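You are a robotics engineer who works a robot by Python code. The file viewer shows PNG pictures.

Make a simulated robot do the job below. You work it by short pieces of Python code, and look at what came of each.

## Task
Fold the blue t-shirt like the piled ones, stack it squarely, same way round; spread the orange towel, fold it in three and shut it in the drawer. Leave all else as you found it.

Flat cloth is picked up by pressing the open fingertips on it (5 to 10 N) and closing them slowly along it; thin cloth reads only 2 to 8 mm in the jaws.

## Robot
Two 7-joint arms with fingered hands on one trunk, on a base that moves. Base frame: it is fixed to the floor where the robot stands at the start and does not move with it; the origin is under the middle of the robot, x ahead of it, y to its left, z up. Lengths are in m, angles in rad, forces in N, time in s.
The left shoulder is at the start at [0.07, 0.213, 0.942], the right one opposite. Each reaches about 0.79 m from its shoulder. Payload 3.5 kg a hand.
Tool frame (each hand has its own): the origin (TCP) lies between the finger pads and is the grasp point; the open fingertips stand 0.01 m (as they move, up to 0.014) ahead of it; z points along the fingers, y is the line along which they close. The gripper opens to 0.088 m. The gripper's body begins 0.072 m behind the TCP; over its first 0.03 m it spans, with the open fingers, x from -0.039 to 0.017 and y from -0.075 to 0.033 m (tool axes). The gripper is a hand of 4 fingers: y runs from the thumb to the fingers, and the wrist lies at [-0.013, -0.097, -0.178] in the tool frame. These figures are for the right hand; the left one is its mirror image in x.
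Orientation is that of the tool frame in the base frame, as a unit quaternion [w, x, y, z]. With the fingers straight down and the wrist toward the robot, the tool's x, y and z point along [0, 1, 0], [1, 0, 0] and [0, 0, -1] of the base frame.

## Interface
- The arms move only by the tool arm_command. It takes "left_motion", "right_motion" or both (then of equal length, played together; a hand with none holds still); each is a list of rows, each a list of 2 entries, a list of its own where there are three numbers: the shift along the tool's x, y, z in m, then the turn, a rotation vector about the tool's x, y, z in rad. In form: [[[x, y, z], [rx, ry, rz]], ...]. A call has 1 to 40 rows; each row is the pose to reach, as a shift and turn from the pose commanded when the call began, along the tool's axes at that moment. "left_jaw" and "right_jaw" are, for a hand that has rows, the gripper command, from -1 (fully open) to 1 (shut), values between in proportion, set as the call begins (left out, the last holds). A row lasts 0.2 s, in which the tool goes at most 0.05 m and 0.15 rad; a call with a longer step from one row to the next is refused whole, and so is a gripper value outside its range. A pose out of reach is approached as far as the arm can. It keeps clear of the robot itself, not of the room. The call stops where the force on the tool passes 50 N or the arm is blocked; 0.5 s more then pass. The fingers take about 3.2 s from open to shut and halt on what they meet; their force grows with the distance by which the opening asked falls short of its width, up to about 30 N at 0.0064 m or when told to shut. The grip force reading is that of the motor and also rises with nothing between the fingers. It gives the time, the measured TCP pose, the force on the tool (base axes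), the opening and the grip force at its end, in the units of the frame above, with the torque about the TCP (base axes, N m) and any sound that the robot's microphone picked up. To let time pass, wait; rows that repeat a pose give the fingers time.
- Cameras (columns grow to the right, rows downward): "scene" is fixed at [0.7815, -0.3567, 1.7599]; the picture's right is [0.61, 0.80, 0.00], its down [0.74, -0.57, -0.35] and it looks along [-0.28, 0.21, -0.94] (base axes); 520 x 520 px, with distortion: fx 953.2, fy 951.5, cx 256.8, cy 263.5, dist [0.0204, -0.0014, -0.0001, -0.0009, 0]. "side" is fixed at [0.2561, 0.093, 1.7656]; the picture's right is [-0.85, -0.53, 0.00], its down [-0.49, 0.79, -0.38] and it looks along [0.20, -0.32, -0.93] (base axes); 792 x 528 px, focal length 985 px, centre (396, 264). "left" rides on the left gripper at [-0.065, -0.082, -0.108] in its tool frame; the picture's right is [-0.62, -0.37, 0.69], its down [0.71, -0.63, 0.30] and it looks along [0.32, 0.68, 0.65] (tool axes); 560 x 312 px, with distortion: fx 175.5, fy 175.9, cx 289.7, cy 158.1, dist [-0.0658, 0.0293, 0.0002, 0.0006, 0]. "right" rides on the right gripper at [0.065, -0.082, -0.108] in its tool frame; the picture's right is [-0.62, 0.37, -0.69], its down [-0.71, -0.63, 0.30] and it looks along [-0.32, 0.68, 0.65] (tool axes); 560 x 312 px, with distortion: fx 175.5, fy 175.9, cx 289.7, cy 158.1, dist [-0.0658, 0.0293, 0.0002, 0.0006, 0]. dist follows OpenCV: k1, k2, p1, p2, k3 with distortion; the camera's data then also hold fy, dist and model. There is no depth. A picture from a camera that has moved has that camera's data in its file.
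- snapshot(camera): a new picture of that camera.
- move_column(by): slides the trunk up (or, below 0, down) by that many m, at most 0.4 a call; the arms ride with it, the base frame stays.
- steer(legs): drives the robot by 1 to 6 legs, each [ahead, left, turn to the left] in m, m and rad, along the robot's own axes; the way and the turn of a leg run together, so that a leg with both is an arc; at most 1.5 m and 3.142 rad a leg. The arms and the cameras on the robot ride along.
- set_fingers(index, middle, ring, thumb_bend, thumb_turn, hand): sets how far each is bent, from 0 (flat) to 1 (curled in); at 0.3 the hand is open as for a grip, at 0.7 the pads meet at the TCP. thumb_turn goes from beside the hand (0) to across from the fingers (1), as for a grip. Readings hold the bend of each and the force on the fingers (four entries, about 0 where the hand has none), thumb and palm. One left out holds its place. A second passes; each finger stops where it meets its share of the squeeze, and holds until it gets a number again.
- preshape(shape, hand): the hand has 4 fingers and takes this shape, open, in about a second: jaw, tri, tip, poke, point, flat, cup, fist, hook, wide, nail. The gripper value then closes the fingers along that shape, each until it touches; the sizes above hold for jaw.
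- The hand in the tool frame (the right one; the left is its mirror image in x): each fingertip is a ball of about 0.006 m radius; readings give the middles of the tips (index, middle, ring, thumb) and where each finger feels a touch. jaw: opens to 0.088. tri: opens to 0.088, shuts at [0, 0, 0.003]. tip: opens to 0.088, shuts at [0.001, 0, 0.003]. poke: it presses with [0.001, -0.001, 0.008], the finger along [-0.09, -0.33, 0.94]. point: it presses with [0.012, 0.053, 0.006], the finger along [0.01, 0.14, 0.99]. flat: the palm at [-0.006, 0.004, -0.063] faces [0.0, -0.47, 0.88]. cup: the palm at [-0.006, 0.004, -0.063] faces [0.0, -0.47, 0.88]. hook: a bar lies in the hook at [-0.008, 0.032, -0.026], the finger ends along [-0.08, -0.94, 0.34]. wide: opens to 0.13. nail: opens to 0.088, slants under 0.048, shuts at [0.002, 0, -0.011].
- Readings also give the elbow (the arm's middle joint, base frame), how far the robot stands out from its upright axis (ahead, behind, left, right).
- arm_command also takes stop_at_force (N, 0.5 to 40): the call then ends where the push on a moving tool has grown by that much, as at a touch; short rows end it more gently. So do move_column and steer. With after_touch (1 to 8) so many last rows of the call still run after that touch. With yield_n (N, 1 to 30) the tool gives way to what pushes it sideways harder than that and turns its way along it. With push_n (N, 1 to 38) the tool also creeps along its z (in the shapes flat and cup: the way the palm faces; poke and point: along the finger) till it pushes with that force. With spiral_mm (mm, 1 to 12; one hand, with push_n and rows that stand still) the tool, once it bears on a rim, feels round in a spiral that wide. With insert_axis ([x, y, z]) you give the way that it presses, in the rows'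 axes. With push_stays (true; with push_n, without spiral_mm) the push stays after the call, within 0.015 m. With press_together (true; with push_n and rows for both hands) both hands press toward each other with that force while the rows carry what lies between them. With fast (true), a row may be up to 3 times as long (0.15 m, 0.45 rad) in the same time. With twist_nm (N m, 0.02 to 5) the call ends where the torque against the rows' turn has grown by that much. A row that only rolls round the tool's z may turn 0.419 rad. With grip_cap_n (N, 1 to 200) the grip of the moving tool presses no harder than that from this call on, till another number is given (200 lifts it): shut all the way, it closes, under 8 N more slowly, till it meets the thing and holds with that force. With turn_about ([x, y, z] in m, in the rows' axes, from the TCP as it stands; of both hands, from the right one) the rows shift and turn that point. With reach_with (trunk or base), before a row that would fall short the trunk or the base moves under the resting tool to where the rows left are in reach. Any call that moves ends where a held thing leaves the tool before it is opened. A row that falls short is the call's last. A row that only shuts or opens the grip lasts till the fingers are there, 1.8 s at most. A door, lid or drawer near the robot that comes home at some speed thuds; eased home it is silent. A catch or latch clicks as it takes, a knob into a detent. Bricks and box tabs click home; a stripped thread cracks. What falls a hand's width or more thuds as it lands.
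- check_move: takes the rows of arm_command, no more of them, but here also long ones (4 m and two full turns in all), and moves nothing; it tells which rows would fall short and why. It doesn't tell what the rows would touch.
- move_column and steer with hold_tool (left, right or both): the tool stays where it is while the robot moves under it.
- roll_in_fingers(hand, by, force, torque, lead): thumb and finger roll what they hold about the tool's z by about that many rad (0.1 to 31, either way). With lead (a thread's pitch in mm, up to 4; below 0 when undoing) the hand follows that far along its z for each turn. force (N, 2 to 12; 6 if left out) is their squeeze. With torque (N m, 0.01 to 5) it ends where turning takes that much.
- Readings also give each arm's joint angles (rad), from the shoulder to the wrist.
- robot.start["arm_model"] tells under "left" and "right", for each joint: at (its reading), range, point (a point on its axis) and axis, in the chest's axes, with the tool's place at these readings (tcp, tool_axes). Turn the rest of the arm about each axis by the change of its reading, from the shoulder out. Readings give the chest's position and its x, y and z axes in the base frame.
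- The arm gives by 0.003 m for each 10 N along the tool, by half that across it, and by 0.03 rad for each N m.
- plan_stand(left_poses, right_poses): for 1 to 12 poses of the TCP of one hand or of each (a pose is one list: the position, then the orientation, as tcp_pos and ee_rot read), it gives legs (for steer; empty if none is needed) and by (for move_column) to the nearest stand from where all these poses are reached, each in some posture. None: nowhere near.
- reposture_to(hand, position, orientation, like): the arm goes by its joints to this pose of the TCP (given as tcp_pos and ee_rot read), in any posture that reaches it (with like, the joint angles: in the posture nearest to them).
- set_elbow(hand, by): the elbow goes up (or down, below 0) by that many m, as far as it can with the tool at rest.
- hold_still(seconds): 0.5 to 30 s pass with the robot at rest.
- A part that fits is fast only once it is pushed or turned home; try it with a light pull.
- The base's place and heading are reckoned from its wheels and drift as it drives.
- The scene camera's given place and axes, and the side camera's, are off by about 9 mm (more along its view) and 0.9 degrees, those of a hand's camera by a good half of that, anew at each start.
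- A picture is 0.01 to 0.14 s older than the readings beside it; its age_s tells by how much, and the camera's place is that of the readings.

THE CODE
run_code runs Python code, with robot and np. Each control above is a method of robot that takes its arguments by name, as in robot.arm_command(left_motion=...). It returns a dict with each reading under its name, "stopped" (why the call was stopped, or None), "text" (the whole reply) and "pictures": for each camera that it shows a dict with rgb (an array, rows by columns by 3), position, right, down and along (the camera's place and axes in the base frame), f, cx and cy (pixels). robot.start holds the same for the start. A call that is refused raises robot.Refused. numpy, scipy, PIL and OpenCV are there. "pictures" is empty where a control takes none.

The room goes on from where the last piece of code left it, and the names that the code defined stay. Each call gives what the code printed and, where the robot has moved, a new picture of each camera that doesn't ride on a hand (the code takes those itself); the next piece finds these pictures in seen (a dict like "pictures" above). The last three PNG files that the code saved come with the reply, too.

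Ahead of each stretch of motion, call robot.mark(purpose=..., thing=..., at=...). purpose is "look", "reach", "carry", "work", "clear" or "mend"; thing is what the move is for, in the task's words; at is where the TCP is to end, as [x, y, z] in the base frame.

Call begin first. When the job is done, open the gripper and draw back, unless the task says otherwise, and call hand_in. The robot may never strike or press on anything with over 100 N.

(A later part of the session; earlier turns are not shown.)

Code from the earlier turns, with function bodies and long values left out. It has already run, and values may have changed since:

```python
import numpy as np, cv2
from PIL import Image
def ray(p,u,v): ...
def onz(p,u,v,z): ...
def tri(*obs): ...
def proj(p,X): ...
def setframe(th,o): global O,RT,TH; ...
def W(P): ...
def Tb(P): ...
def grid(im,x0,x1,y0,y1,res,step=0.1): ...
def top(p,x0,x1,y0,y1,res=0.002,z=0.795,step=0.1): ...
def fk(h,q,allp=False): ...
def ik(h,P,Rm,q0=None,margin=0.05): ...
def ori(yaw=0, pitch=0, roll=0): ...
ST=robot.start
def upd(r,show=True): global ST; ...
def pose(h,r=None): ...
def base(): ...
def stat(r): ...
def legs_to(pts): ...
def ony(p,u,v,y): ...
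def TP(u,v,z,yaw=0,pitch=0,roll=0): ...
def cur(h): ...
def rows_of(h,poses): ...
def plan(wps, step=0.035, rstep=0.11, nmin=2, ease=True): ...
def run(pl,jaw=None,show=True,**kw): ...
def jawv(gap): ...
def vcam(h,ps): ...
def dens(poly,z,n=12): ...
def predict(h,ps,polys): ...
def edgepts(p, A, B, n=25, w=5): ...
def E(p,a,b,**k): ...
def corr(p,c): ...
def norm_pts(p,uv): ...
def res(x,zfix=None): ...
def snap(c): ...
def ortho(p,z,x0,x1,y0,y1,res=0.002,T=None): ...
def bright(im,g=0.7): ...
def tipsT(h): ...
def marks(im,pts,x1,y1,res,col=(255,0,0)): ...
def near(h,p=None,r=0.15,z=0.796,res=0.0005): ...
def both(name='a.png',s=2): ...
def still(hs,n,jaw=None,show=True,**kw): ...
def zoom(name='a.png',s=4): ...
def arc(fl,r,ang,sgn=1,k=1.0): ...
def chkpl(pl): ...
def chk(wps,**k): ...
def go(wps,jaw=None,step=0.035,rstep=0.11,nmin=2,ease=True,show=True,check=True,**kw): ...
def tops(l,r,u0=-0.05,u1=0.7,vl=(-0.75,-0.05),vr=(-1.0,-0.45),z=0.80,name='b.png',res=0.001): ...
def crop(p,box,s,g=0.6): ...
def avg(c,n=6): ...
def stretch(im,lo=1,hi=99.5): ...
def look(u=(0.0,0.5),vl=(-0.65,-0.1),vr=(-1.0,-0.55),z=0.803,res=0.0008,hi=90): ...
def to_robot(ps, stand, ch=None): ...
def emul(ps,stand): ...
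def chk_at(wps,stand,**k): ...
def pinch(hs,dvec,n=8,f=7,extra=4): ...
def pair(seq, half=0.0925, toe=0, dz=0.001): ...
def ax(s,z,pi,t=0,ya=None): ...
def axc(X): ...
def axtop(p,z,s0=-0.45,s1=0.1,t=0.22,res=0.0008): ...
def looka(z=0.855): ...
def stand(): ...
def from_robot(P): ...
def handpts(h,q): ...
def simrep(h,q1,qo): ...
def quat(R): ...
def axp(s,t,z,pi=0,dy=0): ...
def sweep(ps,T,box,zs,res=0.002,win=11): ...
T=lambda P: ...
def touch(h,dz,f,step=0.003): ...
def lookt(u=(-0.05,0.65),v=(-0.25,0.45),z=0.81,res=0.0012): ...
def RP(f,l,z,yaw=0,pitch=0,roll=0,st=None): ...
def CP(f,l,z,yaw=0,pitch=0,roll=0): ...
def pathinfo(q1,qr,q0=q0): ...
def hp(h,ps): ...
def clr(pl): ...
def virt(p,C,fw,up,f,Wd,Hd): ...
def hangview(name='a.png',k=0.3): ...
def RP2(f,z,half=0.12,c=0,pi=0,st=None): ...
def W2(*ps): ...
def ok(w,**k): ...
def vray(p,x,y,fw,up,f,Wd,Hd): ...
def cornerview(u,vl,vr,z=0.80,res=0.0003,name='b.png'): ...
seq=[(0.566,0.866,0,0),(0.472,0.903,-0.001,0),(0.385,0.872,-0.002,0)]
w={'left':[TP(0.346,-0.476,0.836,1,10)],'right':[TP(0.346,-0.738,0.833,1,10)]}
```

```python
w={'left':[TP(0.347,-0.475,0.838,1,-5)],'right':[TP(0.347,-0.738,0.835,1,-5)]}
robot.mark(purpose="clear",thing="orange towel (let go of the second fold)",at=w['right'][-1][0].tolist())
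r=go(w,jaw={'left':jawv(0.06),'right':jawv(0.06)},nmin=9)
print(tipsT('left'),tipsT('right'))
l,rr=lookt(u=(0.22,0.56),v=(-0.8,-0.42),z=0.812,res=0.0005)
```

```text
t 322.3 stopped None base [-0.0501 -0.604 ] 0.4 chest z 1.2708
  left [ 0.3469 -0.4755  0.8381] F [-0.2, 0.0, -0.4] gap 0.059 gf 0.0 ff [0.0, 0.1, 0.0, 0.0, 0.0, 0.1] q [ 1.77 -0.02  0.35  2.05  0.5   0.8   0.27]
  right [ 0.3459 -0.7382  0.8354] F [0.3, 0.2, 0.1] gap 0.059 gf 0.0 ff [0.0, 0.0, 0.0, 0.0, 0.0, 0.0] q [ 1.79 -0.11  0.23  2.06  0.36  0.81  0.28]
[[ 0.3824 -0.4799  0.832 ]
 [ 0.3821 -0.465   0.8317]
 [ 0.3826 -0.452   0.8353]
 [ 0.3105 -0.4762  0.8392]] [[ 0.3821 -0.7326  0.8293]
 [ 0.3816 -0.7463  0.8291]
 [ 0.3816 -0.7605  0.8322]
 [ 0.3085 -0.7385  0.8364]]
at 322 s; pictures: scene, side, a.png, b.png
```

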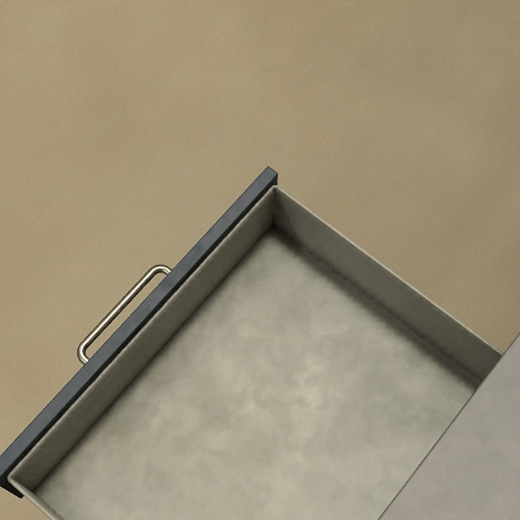

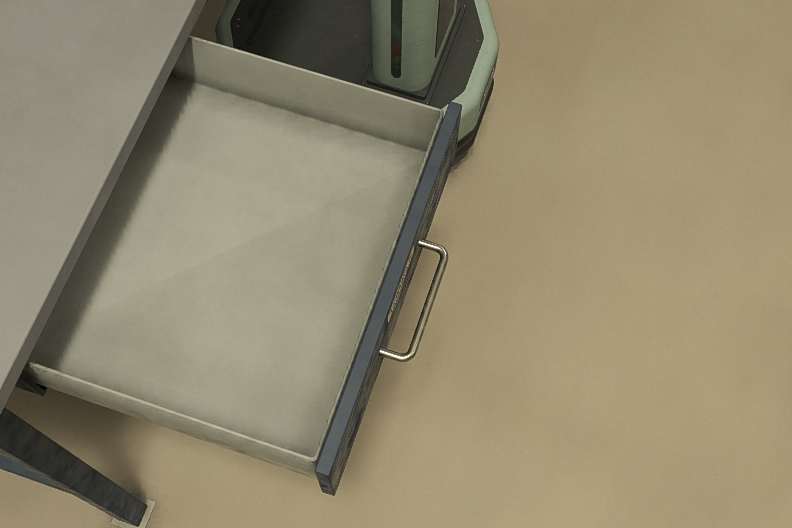

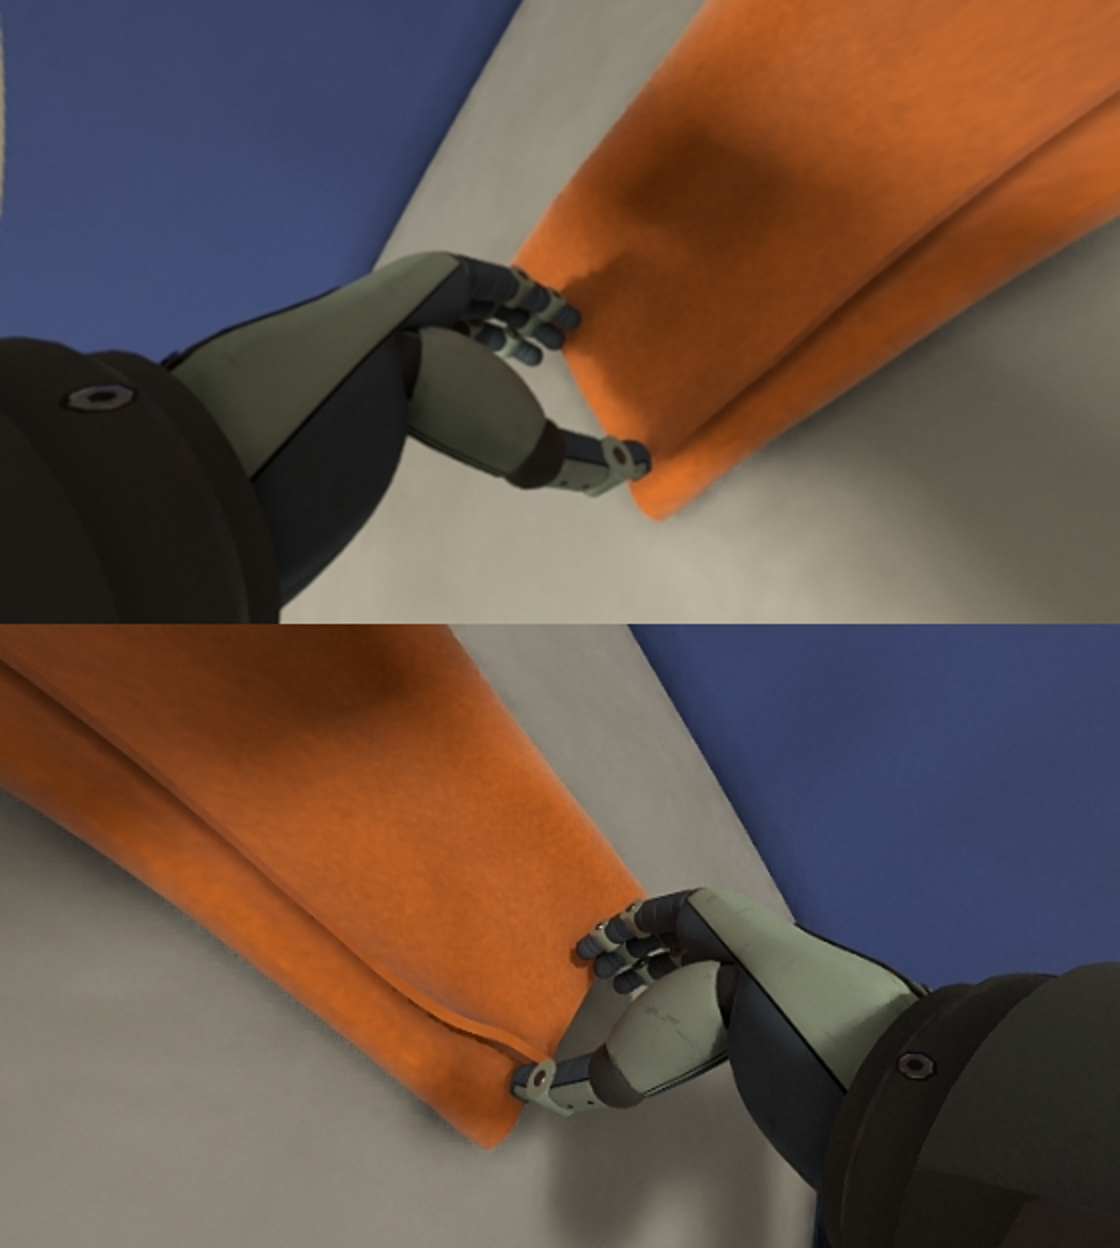

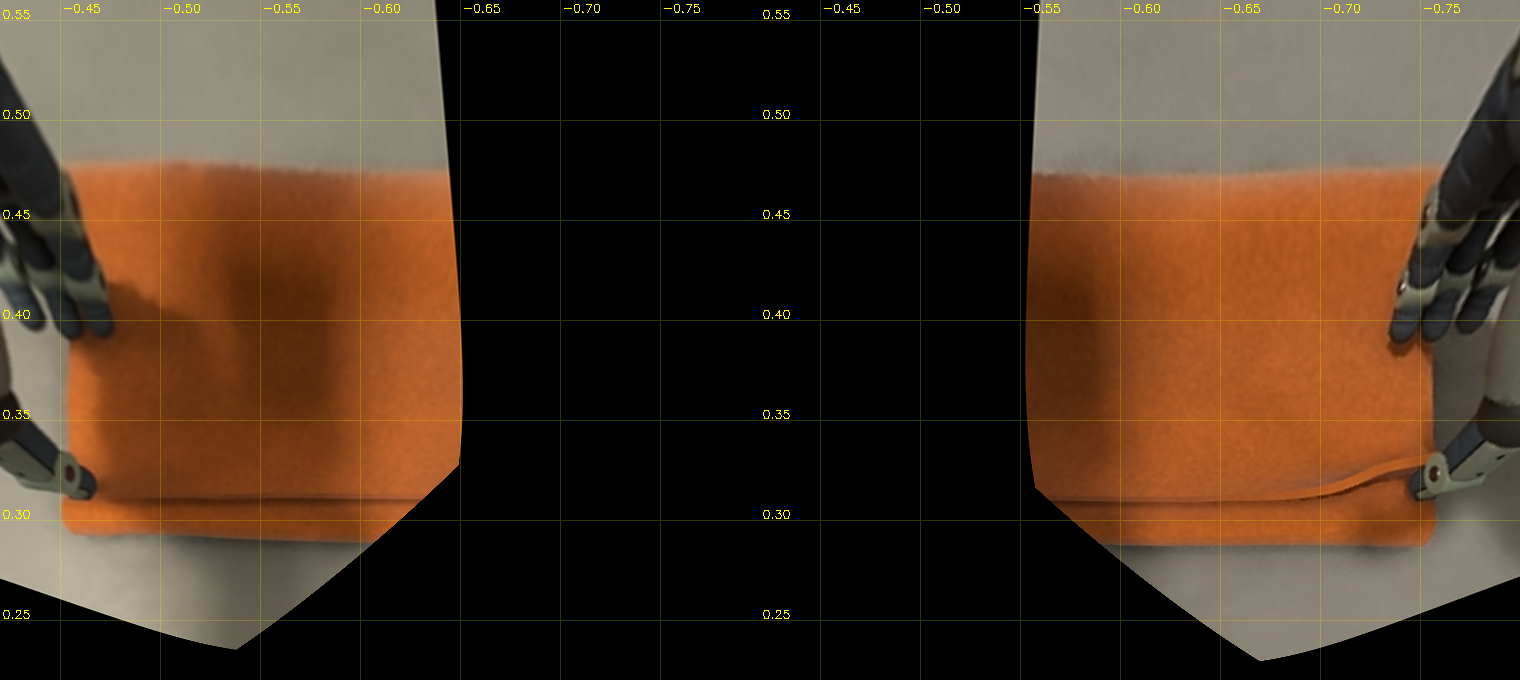

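```python
w={'left':[TP(0.342,-0.476,0.856,1,-3),TP(0.322,-0.481,0.868,1,1)],'right':[TP(0.338,-0.737,0.854,1,-3),TP(0.317,-0.729,0.866,1,1)]}
robot.mark(purpose="reach",thing="orange towel (near edge of the folded towel)",at=W([0.313,-0.728,0.815]).tolist())
r=go(w,jaw={'left':jawv(0.056),'right':jawv(0.056)},step=0.012)
l,rr=lookt(u=(0.22,0.56),v=(-0.8,-0.42),z=0.812,res=0.0005)
```

```text
t 323.8 stopped None base [-0.0501 -0.604 ] 0.4 chest z 1.2721
  left [ 0.3221 -0.4804  0.8683] F [-0.4, 0.5, -0.7] gap 0.0552 gf 0.1 ff [0.0, 0.0, 0.0, 0.1, 0.0, 0.0] q [ 1.76 -0.11  0.44  2.21  0.88  0.97  0.69]
  right [ 0.3167 -0.7293  0.8654] F [0.6, 0.1, 0.0] gap 0.0547 gf 0.0 ff [0.0, 0.0, 0.0, 0.0, 0.0, 0.0] q [ 1.77 -0.16  0.38  2.22  0.8   1.    0.68]
at 324 s; pictures: scene, side, a.png, b.png
```

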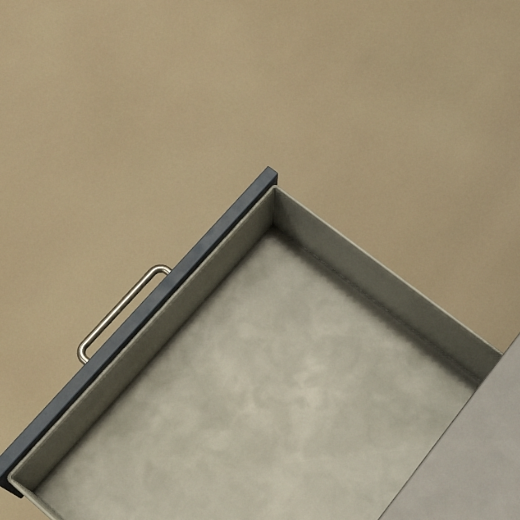

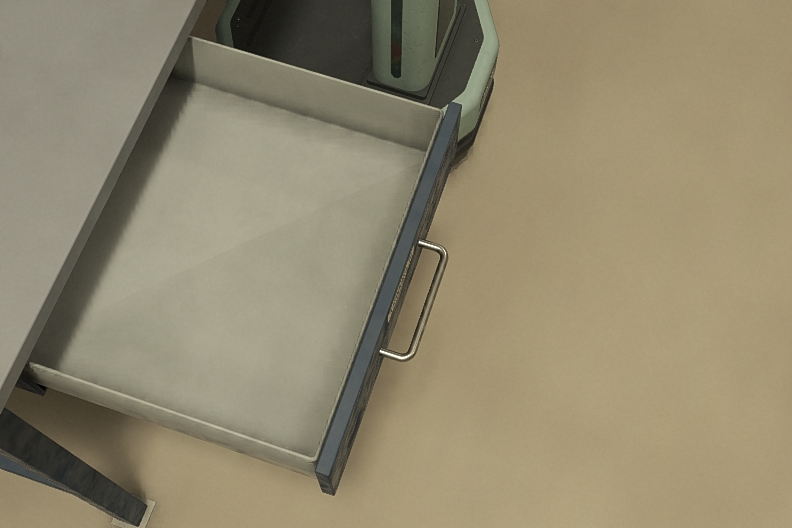

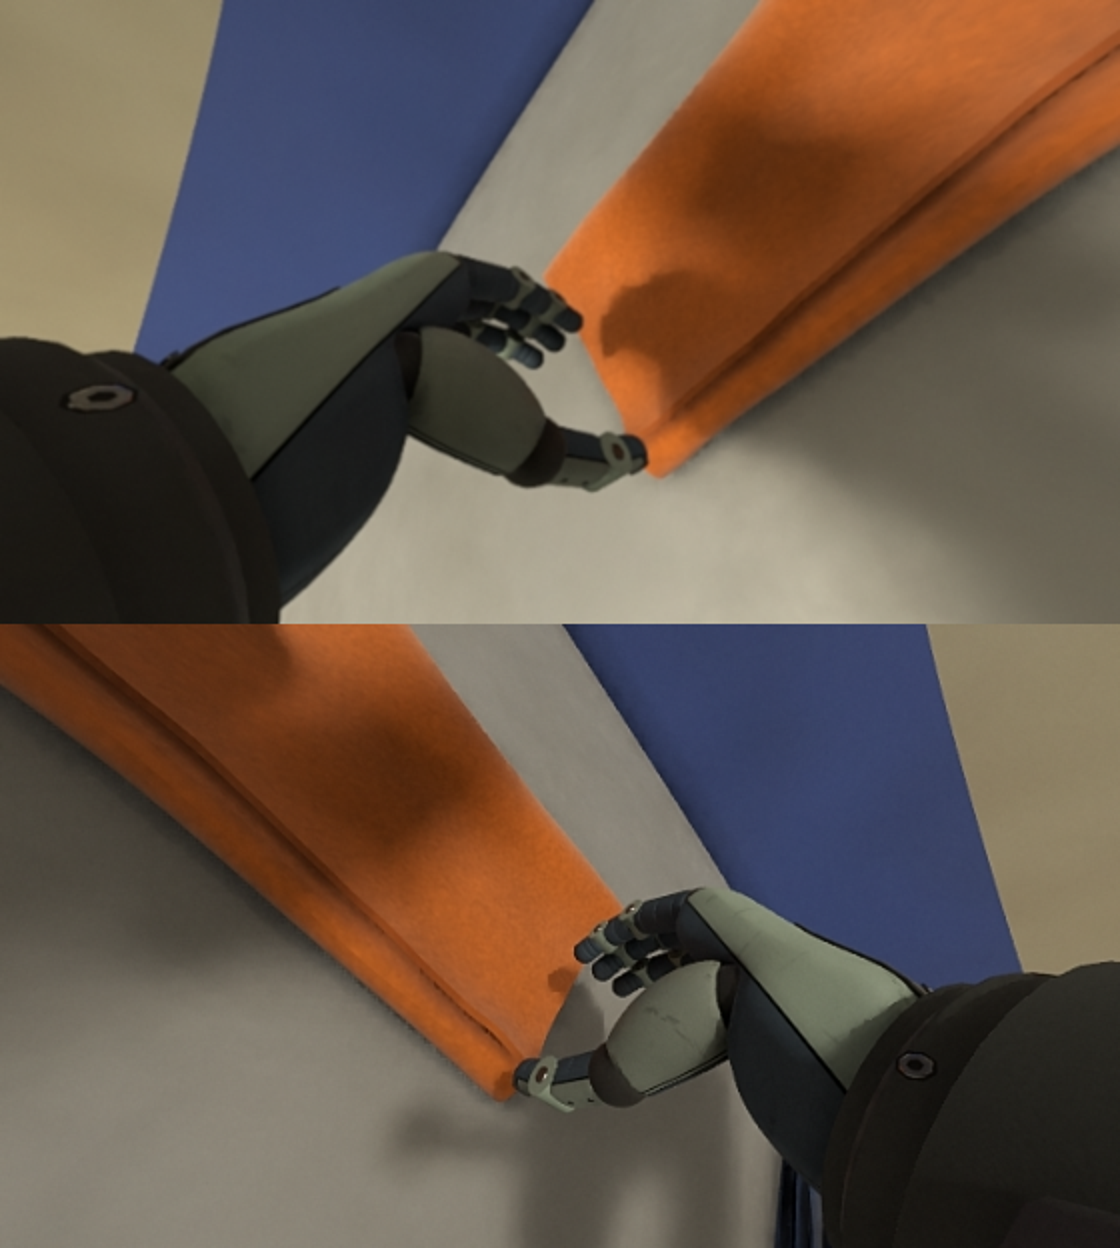

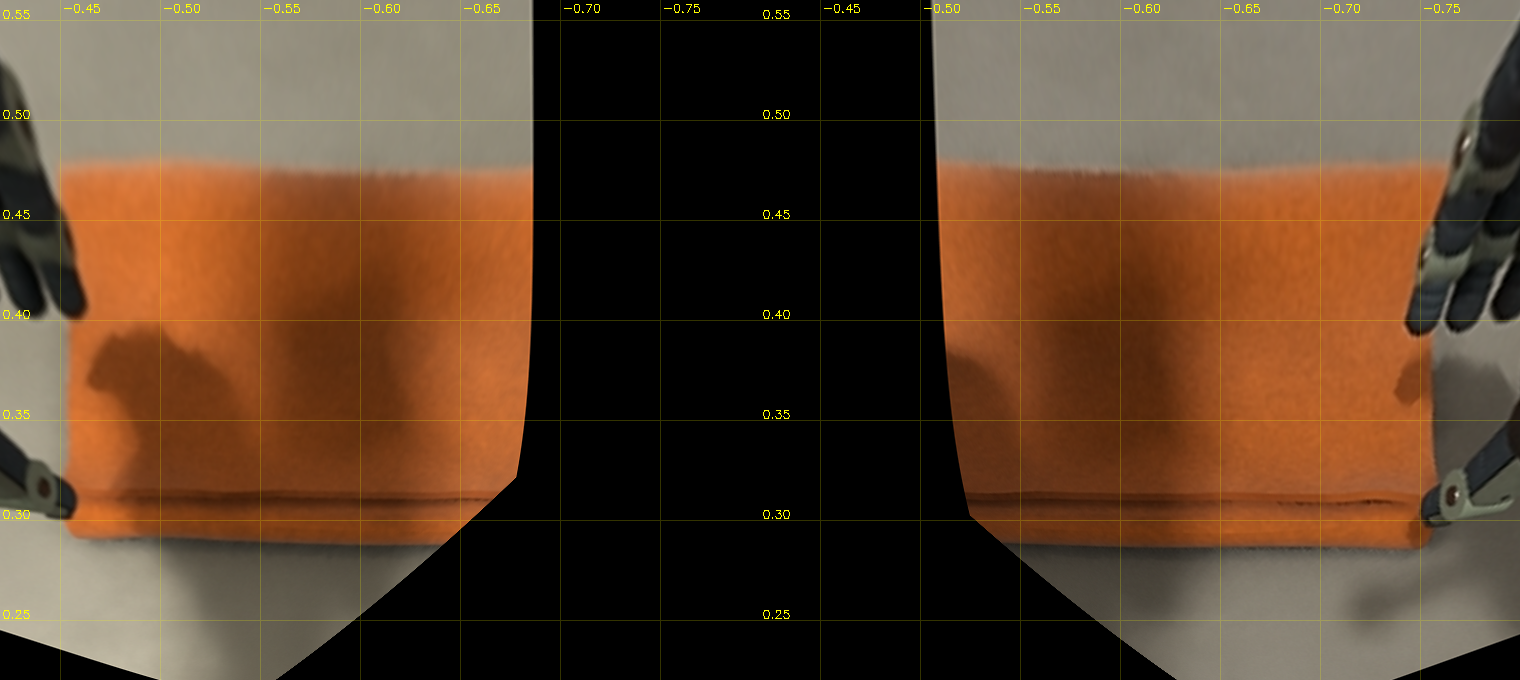

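```python
w={'left':[TP(0.317,-0.482,0.84,0.5,3),TP(0.317,-0.482,0.820,0.5,3)],'right':[TP(0.312,-0.728,0.838,0.5,3),TP(0.312,-0.728,0.818,0.5,3)]}
robot.mark(purpose="reach",thing="orange towel (near edge of the folded towel)",at=w['right'][-1][0].tolist())
r=go(w,step=0.01)
print(tipsT('left'),tipsT('right'))
l,rr=cornerview((0.24,0.42),(-0.6,-0.42),(-0.8,-0.62),z=0.81)
```

```text
t 325.4 stopped None base [-0.0501 -0.604 ] 0.4 chest z 1.2711
  left [ 0.3174 -0.4824  0.8196] F [-0.6, 0.4, 0.4] gap 0.0552 gf 0.1 ff [0.0, 0.1, 0.1, 0.0, 0.1, 0.0] q [ 1.57 -0.16  0.38  2.06  0.91  1.07  0.72]
  right [ 0.3125 -0.7277  0.8183] F [0.7, 0.1, 1.6] gap 0.0547 gf 0.0 ff [0.1, 0.1, 0.1, 0.0, 0.0, 0.1] q [ 1.57 -0.15  0.37  2.07  0.89  1.1   0.7 ]
[[ 0.3516 -0.4877  0.8184]
 [ 0.3517 -0.4739  0.8193]
 [ 0.352  -0.4593  0.8213]
 [ 0.2839 -0.4827  0.8144]] [[ 0.3446 -0.7229  0.8171]
 [ 0.3473 -0.7356  0.817 ]
 [ 0.3474 -0.7506  0.8203]
 [ 0.2786 -0.728   0.8149]]
at 325 s; pictures: scene, side, b.png, a.png
```

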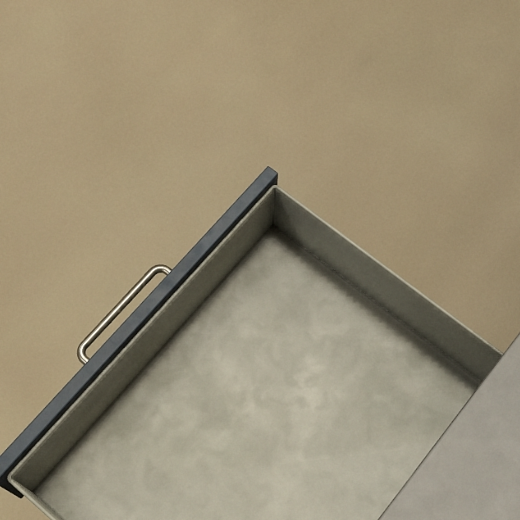

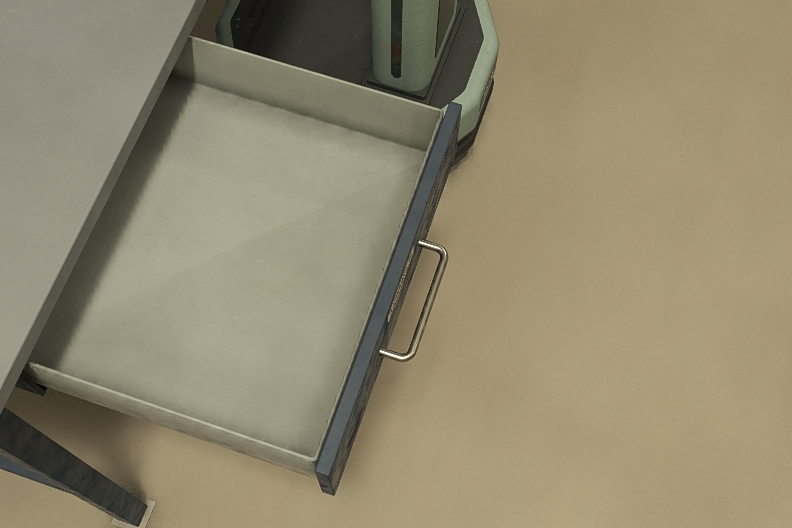

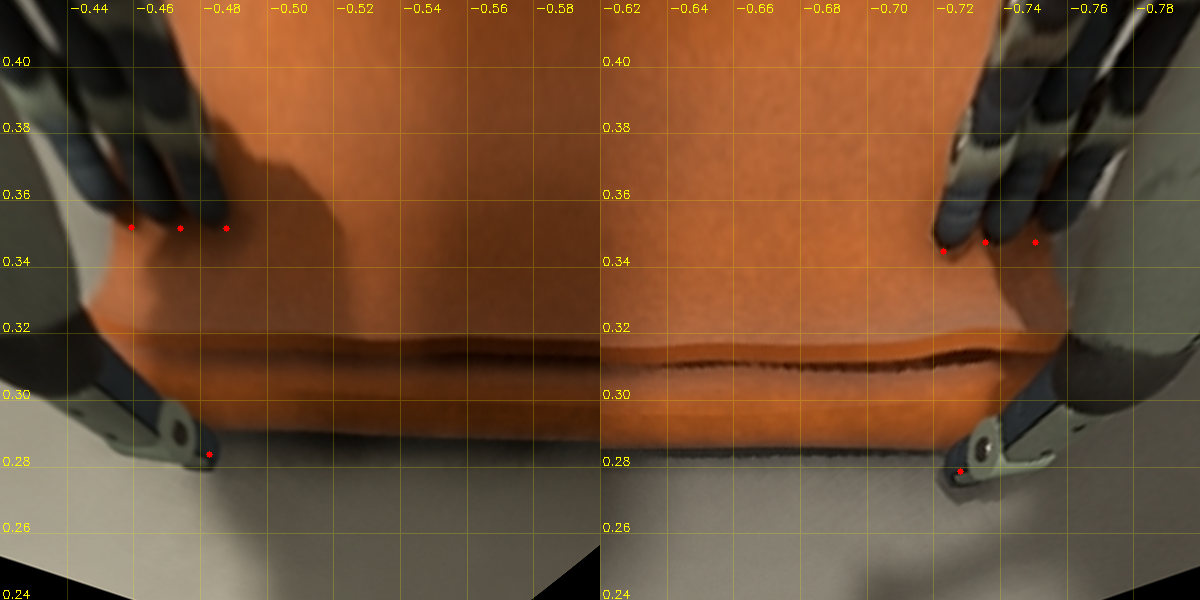

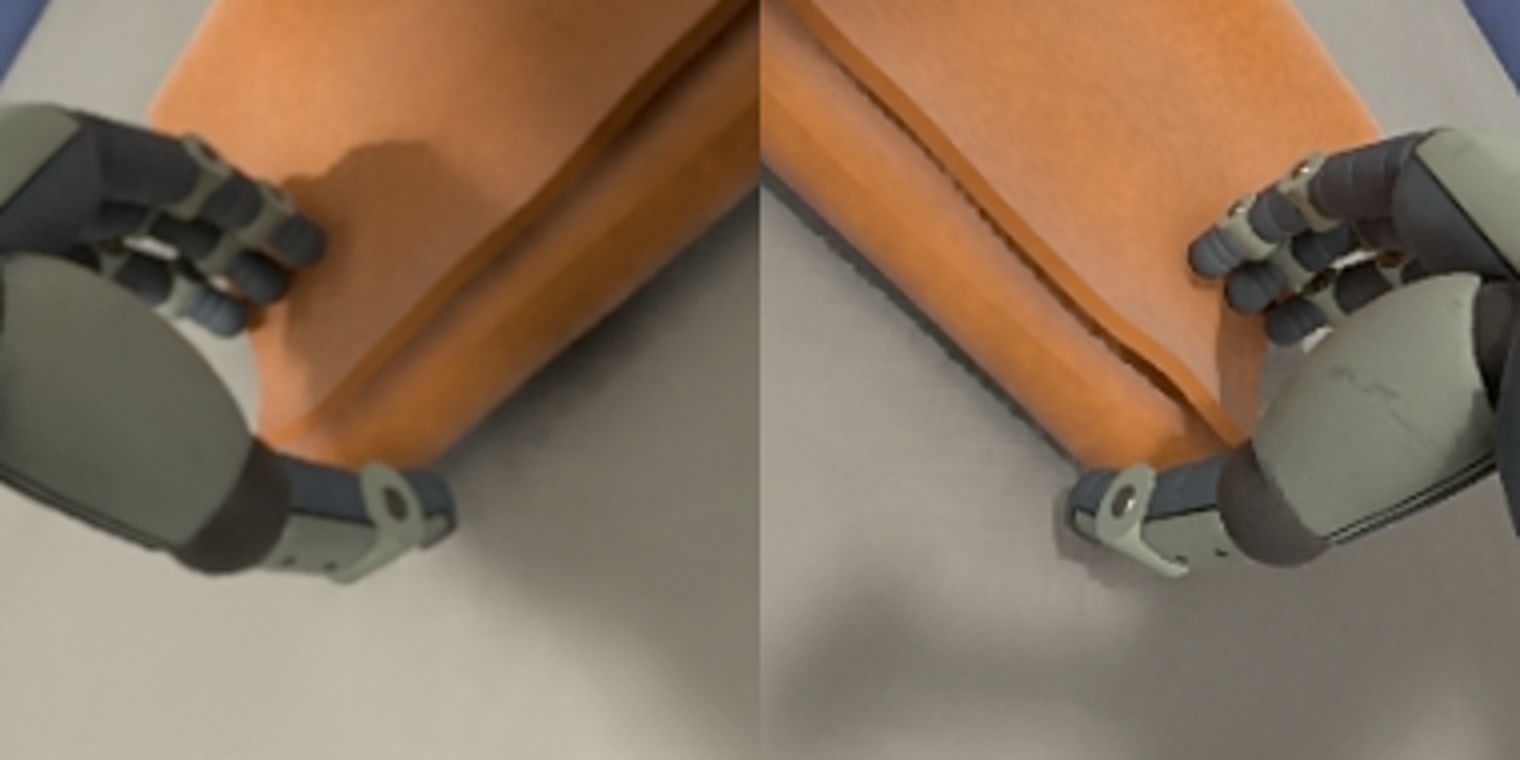

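```python
robot.mark(purpose="reach",thing="orange towel (grip the folded towel)",at=W([0.335,-0.728,0.815]).tolist())
r=go({'left':[TP(0.317,-0.482,0.8155,0.5,5.5)],'right':[TP(0.312,-0.728,0.8145,0.5,5.5)]},step=0.006,show=False)
r=pinch(['left','right'],{'left':(0.022,0),'right':(0.022,0)},n=10,f=7,extra=2)
print(ST['left_fingertips'],ST['right_fingertips'])
l,rr=cornerview((0.26,0.44),(-0.6,-0.42),(-0.8,-0.62),z=0.81)
```

```text
t 327.8 stopped None base [-0.0501 -0.604 ] 0.4 chest z 1.2711
  left [ 0.3172 -0.4821  0.8144] F [-0.7, 0.7, 4.9] gap 0.0554 gf 0.0 ff [0.0, 0.0, 0.1, 0.0, 0.0, 0.1] q [ 1.51 -0.16  0.39  2.02  1.03  1.12  0.8 ]
  right [ 0.3128 -0.7278  0.8137] F [-0.5, -0.1, 6.4] gap 0.0547 gf 0.1 ff [0.0, 0.0, 0.0, 0.0, 0.0, 0.0] q [ 1.49 -0.13  0.4   2.04  1.06  1.16  0.79]
t 330.7 stopped None base [-0.0501 -0.604 ] 0.4 chest z 1.271
  left [ 0.3381 -0.4822  0.8168] F [-1.0, -1.2, 7.2] gap 0.0075 gf 30.1 ff [0.0, 0.1, 0.0, 0.0, 0.0, 0.0] q [ 1.59 -0.18  0.33  2.    0.82  1.06  0.66]
  right [ 0.3347 -0.7269  0.8164] F [-0.5, 1.0, 7.4] gap 0.0078 gf 29.8 ff [0.0, 0.0, 0.0, 0.1, 0.1, 0.0] q [ 1.58 -0.17  0.33  2.01  0.82  1.09  0.65]
[[-0.0047, 0.0084, 0.0038], [0.0089, 0.0089, 0.0025], [0.0239, 0.0024, 0.0], [-0.0005, -0.0143, 0.0037]] [[0.0052, 0.0071, 0.0031], [-0.01, 0.0083, 0.0028], [-0.0226, 0.0032, -0.0002], [0.0, -0.0115, 0.0019]]
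at 331 s; pictures: scene, side, b.png, a.png
```

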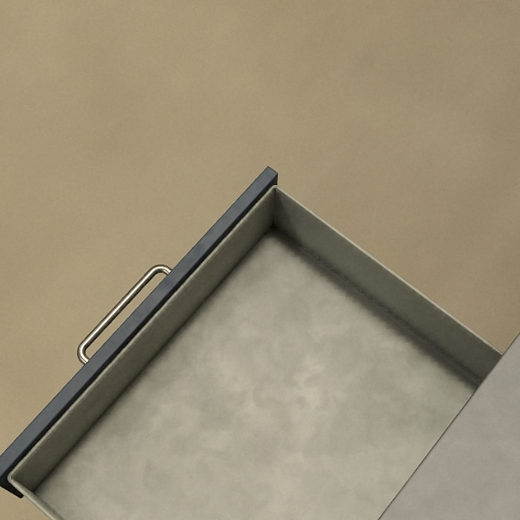

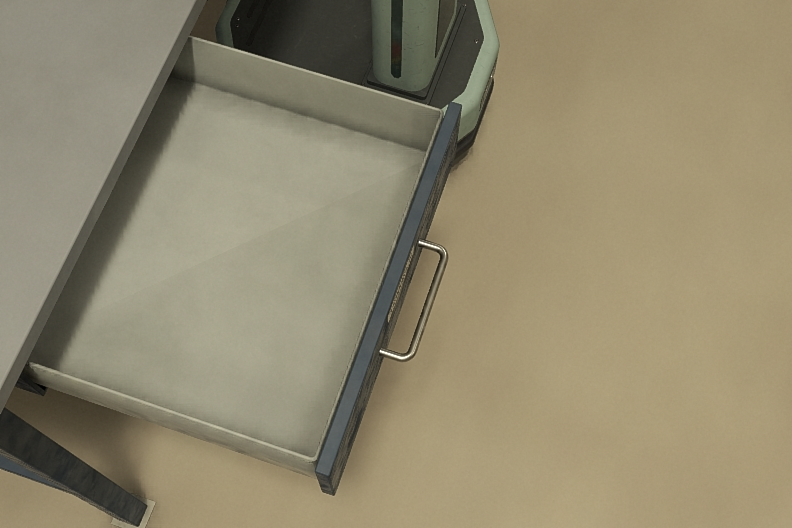

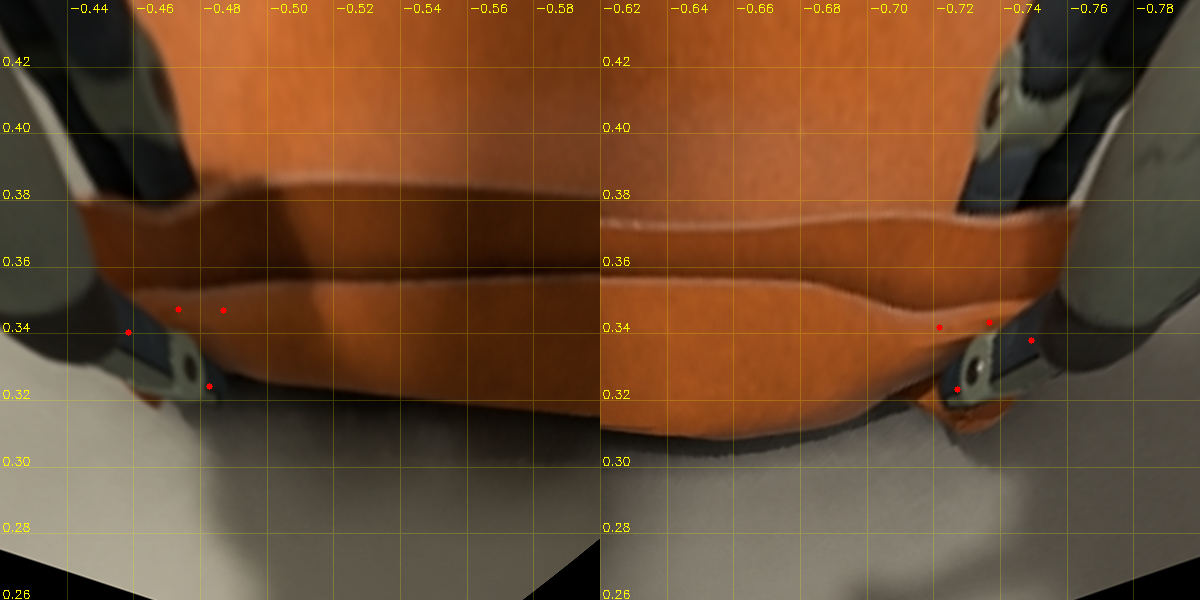

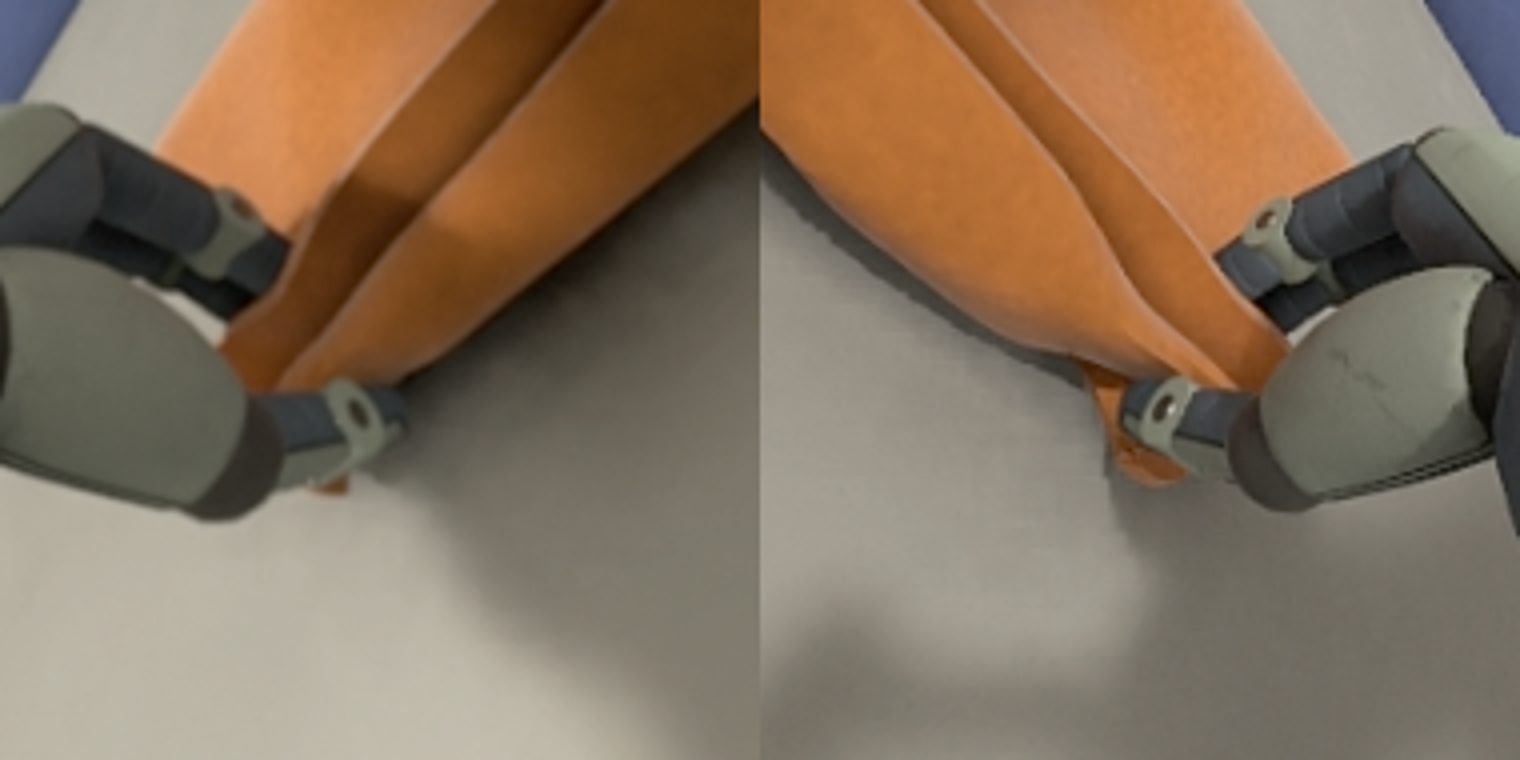

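```python
seq=[(0.365,0.87,4),(0.43,0.945,2),(0.47,0.99,0)]
w={'left':[TP(u+0.001,-0.4822,z+0.001,0.5,p) for u,z,p in seq],'right':[TP(u-0.001,-0.7269,z,0.5,p) for u,z,p in seq]}
robot.mark(purpose="carry",thing="orange towel (folded, to the drawer)",at=w['right'][-1][0].tolist())
r=go(w,step=0.018)
print(ST['left_fingertips'],ST['right_fingertips'])
l,rr=both()
sc,sd=avg('scene',4),avg('side',4)
Image.fromarray(np.hstack([crop(sc,(230,150,330,250),5,0.8),crop(sd,(280,410,380,510),5,0.8),crop(sd,(390,80,490,180),5,0.8)])).save('b.png')
```

```text
t 334.3 stopped None base [-0.0501 -0.604 ] 0.4 chest z 1.2714
  left [ 0.472  -0.4823  0.988 ] F [-0.2, -0.3, -0.9] gap 0.0032 gf 29.9 ff [0.0, 0.1, 0.0, 0.0, 0.1, 0.0] q [2.23 0.02 0.37 1.96 0.39 0.35 0.13]
  right [ 0.469  -0.7278  0.9869] F [0.2, 0.7, 0.1] gap 0.0 gf 29.6 ff [0.0, 0.0, 0.0, 0.0, 0.0, 0.0] q [ 2.24 -0.    0.32  1.98  0.34  0.36  0.13]
[[-0.0053, 0.0077, 0.0035], [0.0073, 0.0088, 0.0031], [0.0232, 0.0032, 0.0013], [-0.0021, -0.0108, 0.0019]] [[0.0058, 0.0038, 0.0037], [-0.0053, 0.0037, 0.0014], [-0.0239, 0.0006, 0.0005], [0.0013, -0.0124, 0.0032]]
at 335 s; pictures: scene, side, a.png, b.png
```

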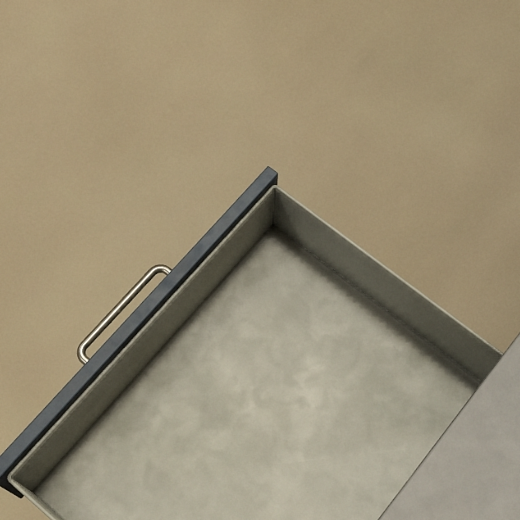

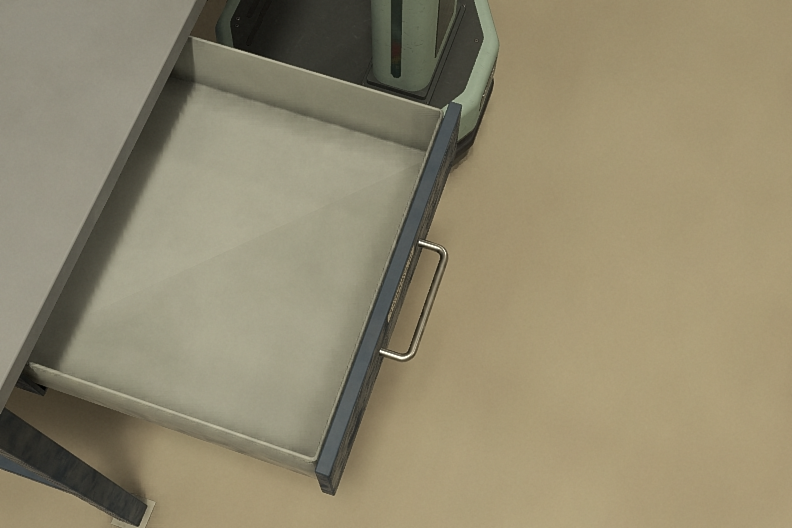

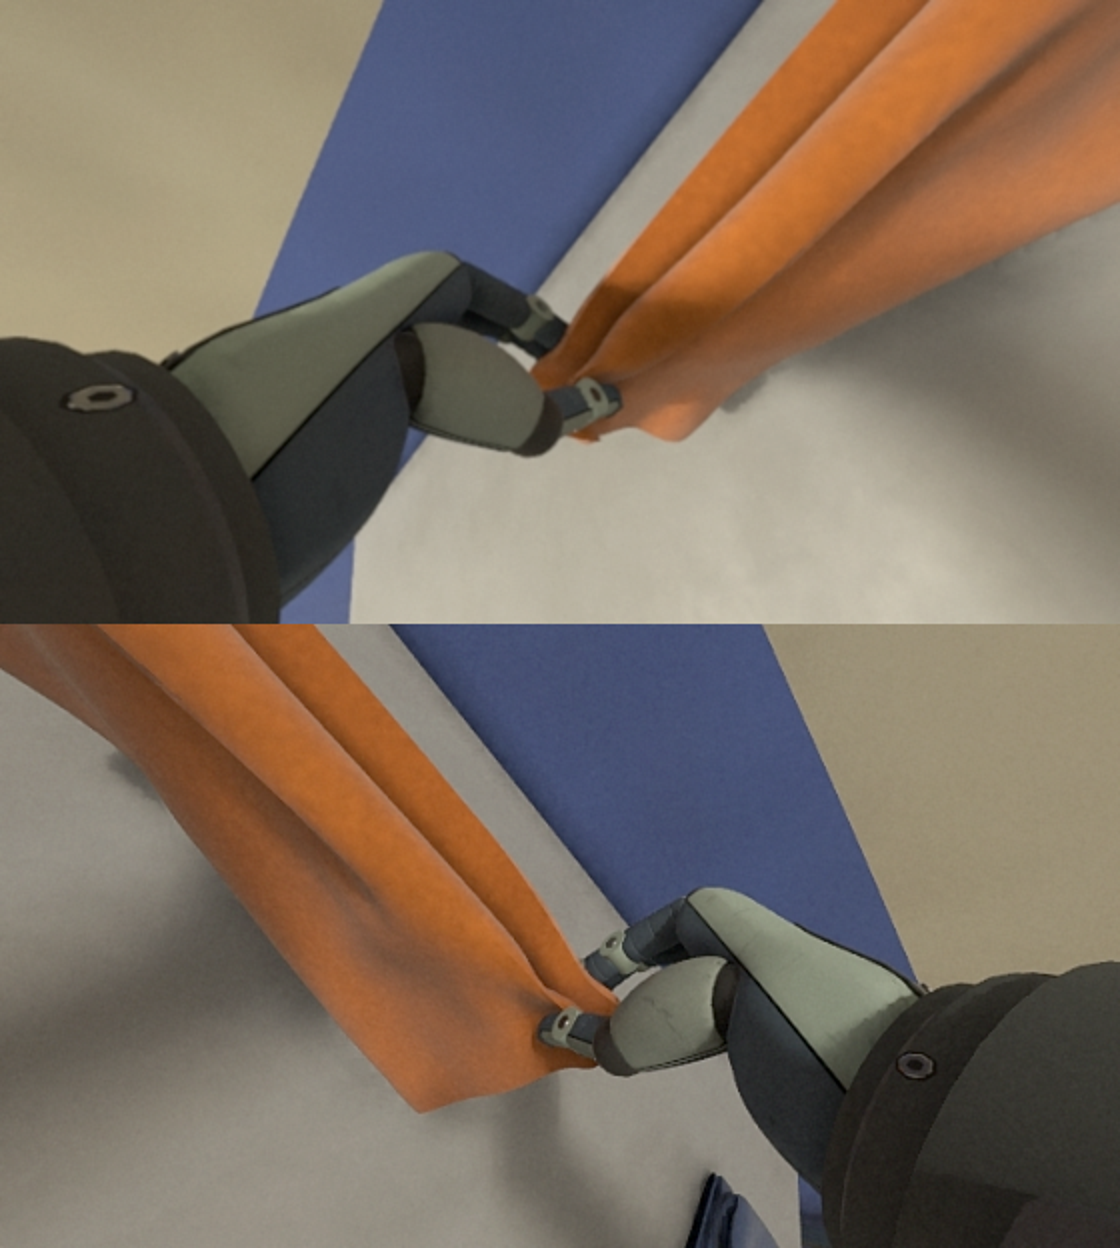

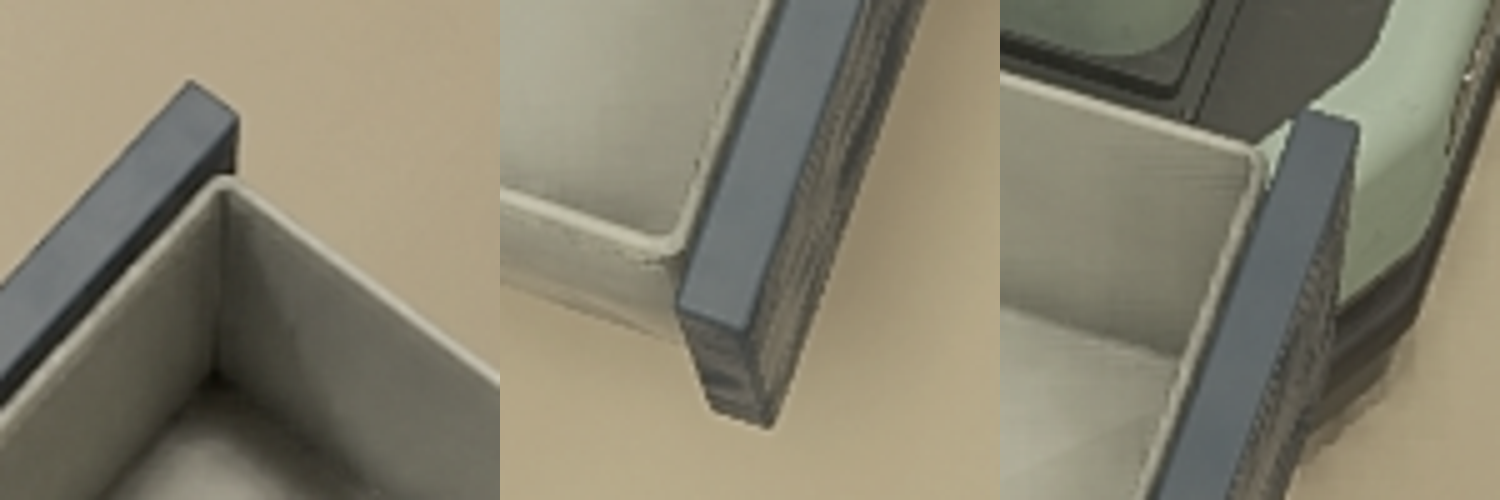

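```python
for n,a,b in[('panel outer L',(268,166.4),(329.6,476)),('panel inner L',(277.6,173.6),(316,471.5)),('box top L',(274.8,187.6),(313.5,457)),('box top R',(11,478),(440.4,111.6))]:
    X,e=tri((sc,*a),(sd,*b));print(n,Tb(X),e)
def vert(p,top_,bot,z):
    T=onz(p,*top_,z);best=min(((np.linalg.norm(proj(p,[T[0],T[1],zz])[0]-bot),zz) for zz in np.arange(0.55,0.75,0.001)));return Tb(T),best
for z in(0.72,0.735,0.75):
    print(z,vert(sc,(274.8,187.6),np.array((273.2,225.6)),z),vert(sd,(440.4,111.6),np.array((425.6,151.6)),z))
for p,pts in((sd,[(190,38),(5,400)]),(sc,[(519,335),(380,519)])):
    print([Tb(onz(p,*q,0.80)) for q in pts])
for ch in(1.0,1.05,1.1):
    o=[]
    for f,z,pi in[(0.68,0.80,0),(0.66,0.76,0),(0.55,0.66,0),(0.5,0.66,-10),(0.55,0.9,0)]:
        q,e1,e2=ik('right',*CP(f,-0.122,z-ch,0,pi),q0=[1.7,0.1,0.4,1.5,0.4,0.4,0]);o.append((round(e1+0.2*e2,3),np.round(q[[3,5]],1).tolist()))
    print(ch,o)
```

```text
panel outer L [-0.3371  0.2508  0.7563] [0.0129, 0.0129]
panel inner L [-0.3225  0.2508  0.7563] [0.0131, 0.0131]
box top L [-0.3147  0.2367  0.7517] [0.0135, 0.0135]
box top R [-0.3152 -0.1964  0.7528] [0.0134, 0.0134]
0.72 (array([-0.3342,  0.2402,  0.72  ]), (np.float64(0.06741897881504272), np.float64(0.6030000000000001))) (array([-0.301 , -0.2056,  0.72  ]), (np.float64(11.533248169912552), np.float64(0.6160000000000001)))
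0.735 (array([-0.3299,  0.2346,  0.735 ]), (np.float64(0.13923799745381518), np.float64(0.6190000000000001))) (array([-0.3031, -0.1968,  0.735 ]), (np.float64(11.533016615780106), np.float64(0.6330000000000001)))
0.75 (array([-0.3257,  0.2289,  0.75  ]), (np.float64(0.0472934952901062), np.float64(0.6360000000000001))) (array([-0.3052, -0.188 ,  0.75  ]), (np.float64(11.533192752490729), np.float64(0.6490000000000001)))
[array([-0.0052, -0.1611,  0.8   ]), array([0.0021, 0.2966, 0.8   ])]
[array([-0.0071,  0.2403,  0.8   ]), array([-0.007 , -0.0019,  0.8   ])]
1.0 [(np.float64(0.0), [1.1, -0.2]), (np.float64(0.0), [1.3, -0.1]), (np.float64(0.0), [1.7, 0.4]), (np.float64(0.0), [1.8, 0.2]), (np.float64(0.0), [1.8, -0.1])]
1.05 [(np.float64(0.0), [1.1, -0.2]), (np.float64(0.0), [1.2, -0.0]), (np.float64(0.0), [1.6, 0.4]), (np.float64(0.0), [1.7, 0.3]), (np.float64(0.0), [1.9, 0.0])]
1.1 [(np.float64(0.0), [1.0, -0.1]), (np.float64(0.0), [1.1, 0.0]), (np.float64(0.0), [1.5, 0.4]), (np.float64(0.0), [1.6, 0.3]), (np.float64(0.0), [1.9, 0.1])]
at 335 s; pictures: none, as the robot has not moved
```

```python
tgt=(-0.725,0.017,0)
robot.mark(purpose="carry",thing="orange towel (folded, to the drawer)",at=RP(0.52,-0.122,0.987,st=tgt)[0].tolist())
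r=upd(robot.steer(legs=legs_to([(-0.47,-0.55,0),tgt])))
print(ST['left_fingertips'],ST['right_fingertips'])
l,rr=both()
```

```text
t 340.9 stopped None base [-0.7162  0.0113] 0.6 chest z 1.2714
  left [-0.1952  0.1376  0.9871] F [-0.4, -0.4, -0.7] gap 0.0032 gf 30.0 ff [0.0, 0.1, 0.1, 0.1, 0.0, 0.0] q [2.22 0.02 0.37 1.96 0.39 0.35 0.13]
  right [-0.1961 -0.1077  0.9861] F [0.1, 0.5, 0.2] gap 0.0 gf 29.8 ff [0.0, 0.0, 0.0, 0.0, 0.0, 0.0] q [ 2.24 -0.    0.32  1.98  0.34  0.36  0.13]
[[-0.0053, 0.0077, 0.0035], [0.0073, 0.0088, 0.0031], [0.0232, 0.0032, 0.0013], [-0.0021, -0.0108, 0.0019]] [[0.0058, 0.0038, 0.0037], [-0.0053, 0.0037, 0.0014], [-0.0239, 0.0006, 0.0005], [0.0013, -0.0124, 0.0032]]
at 341 s; pictures: scene, side, a.png
```

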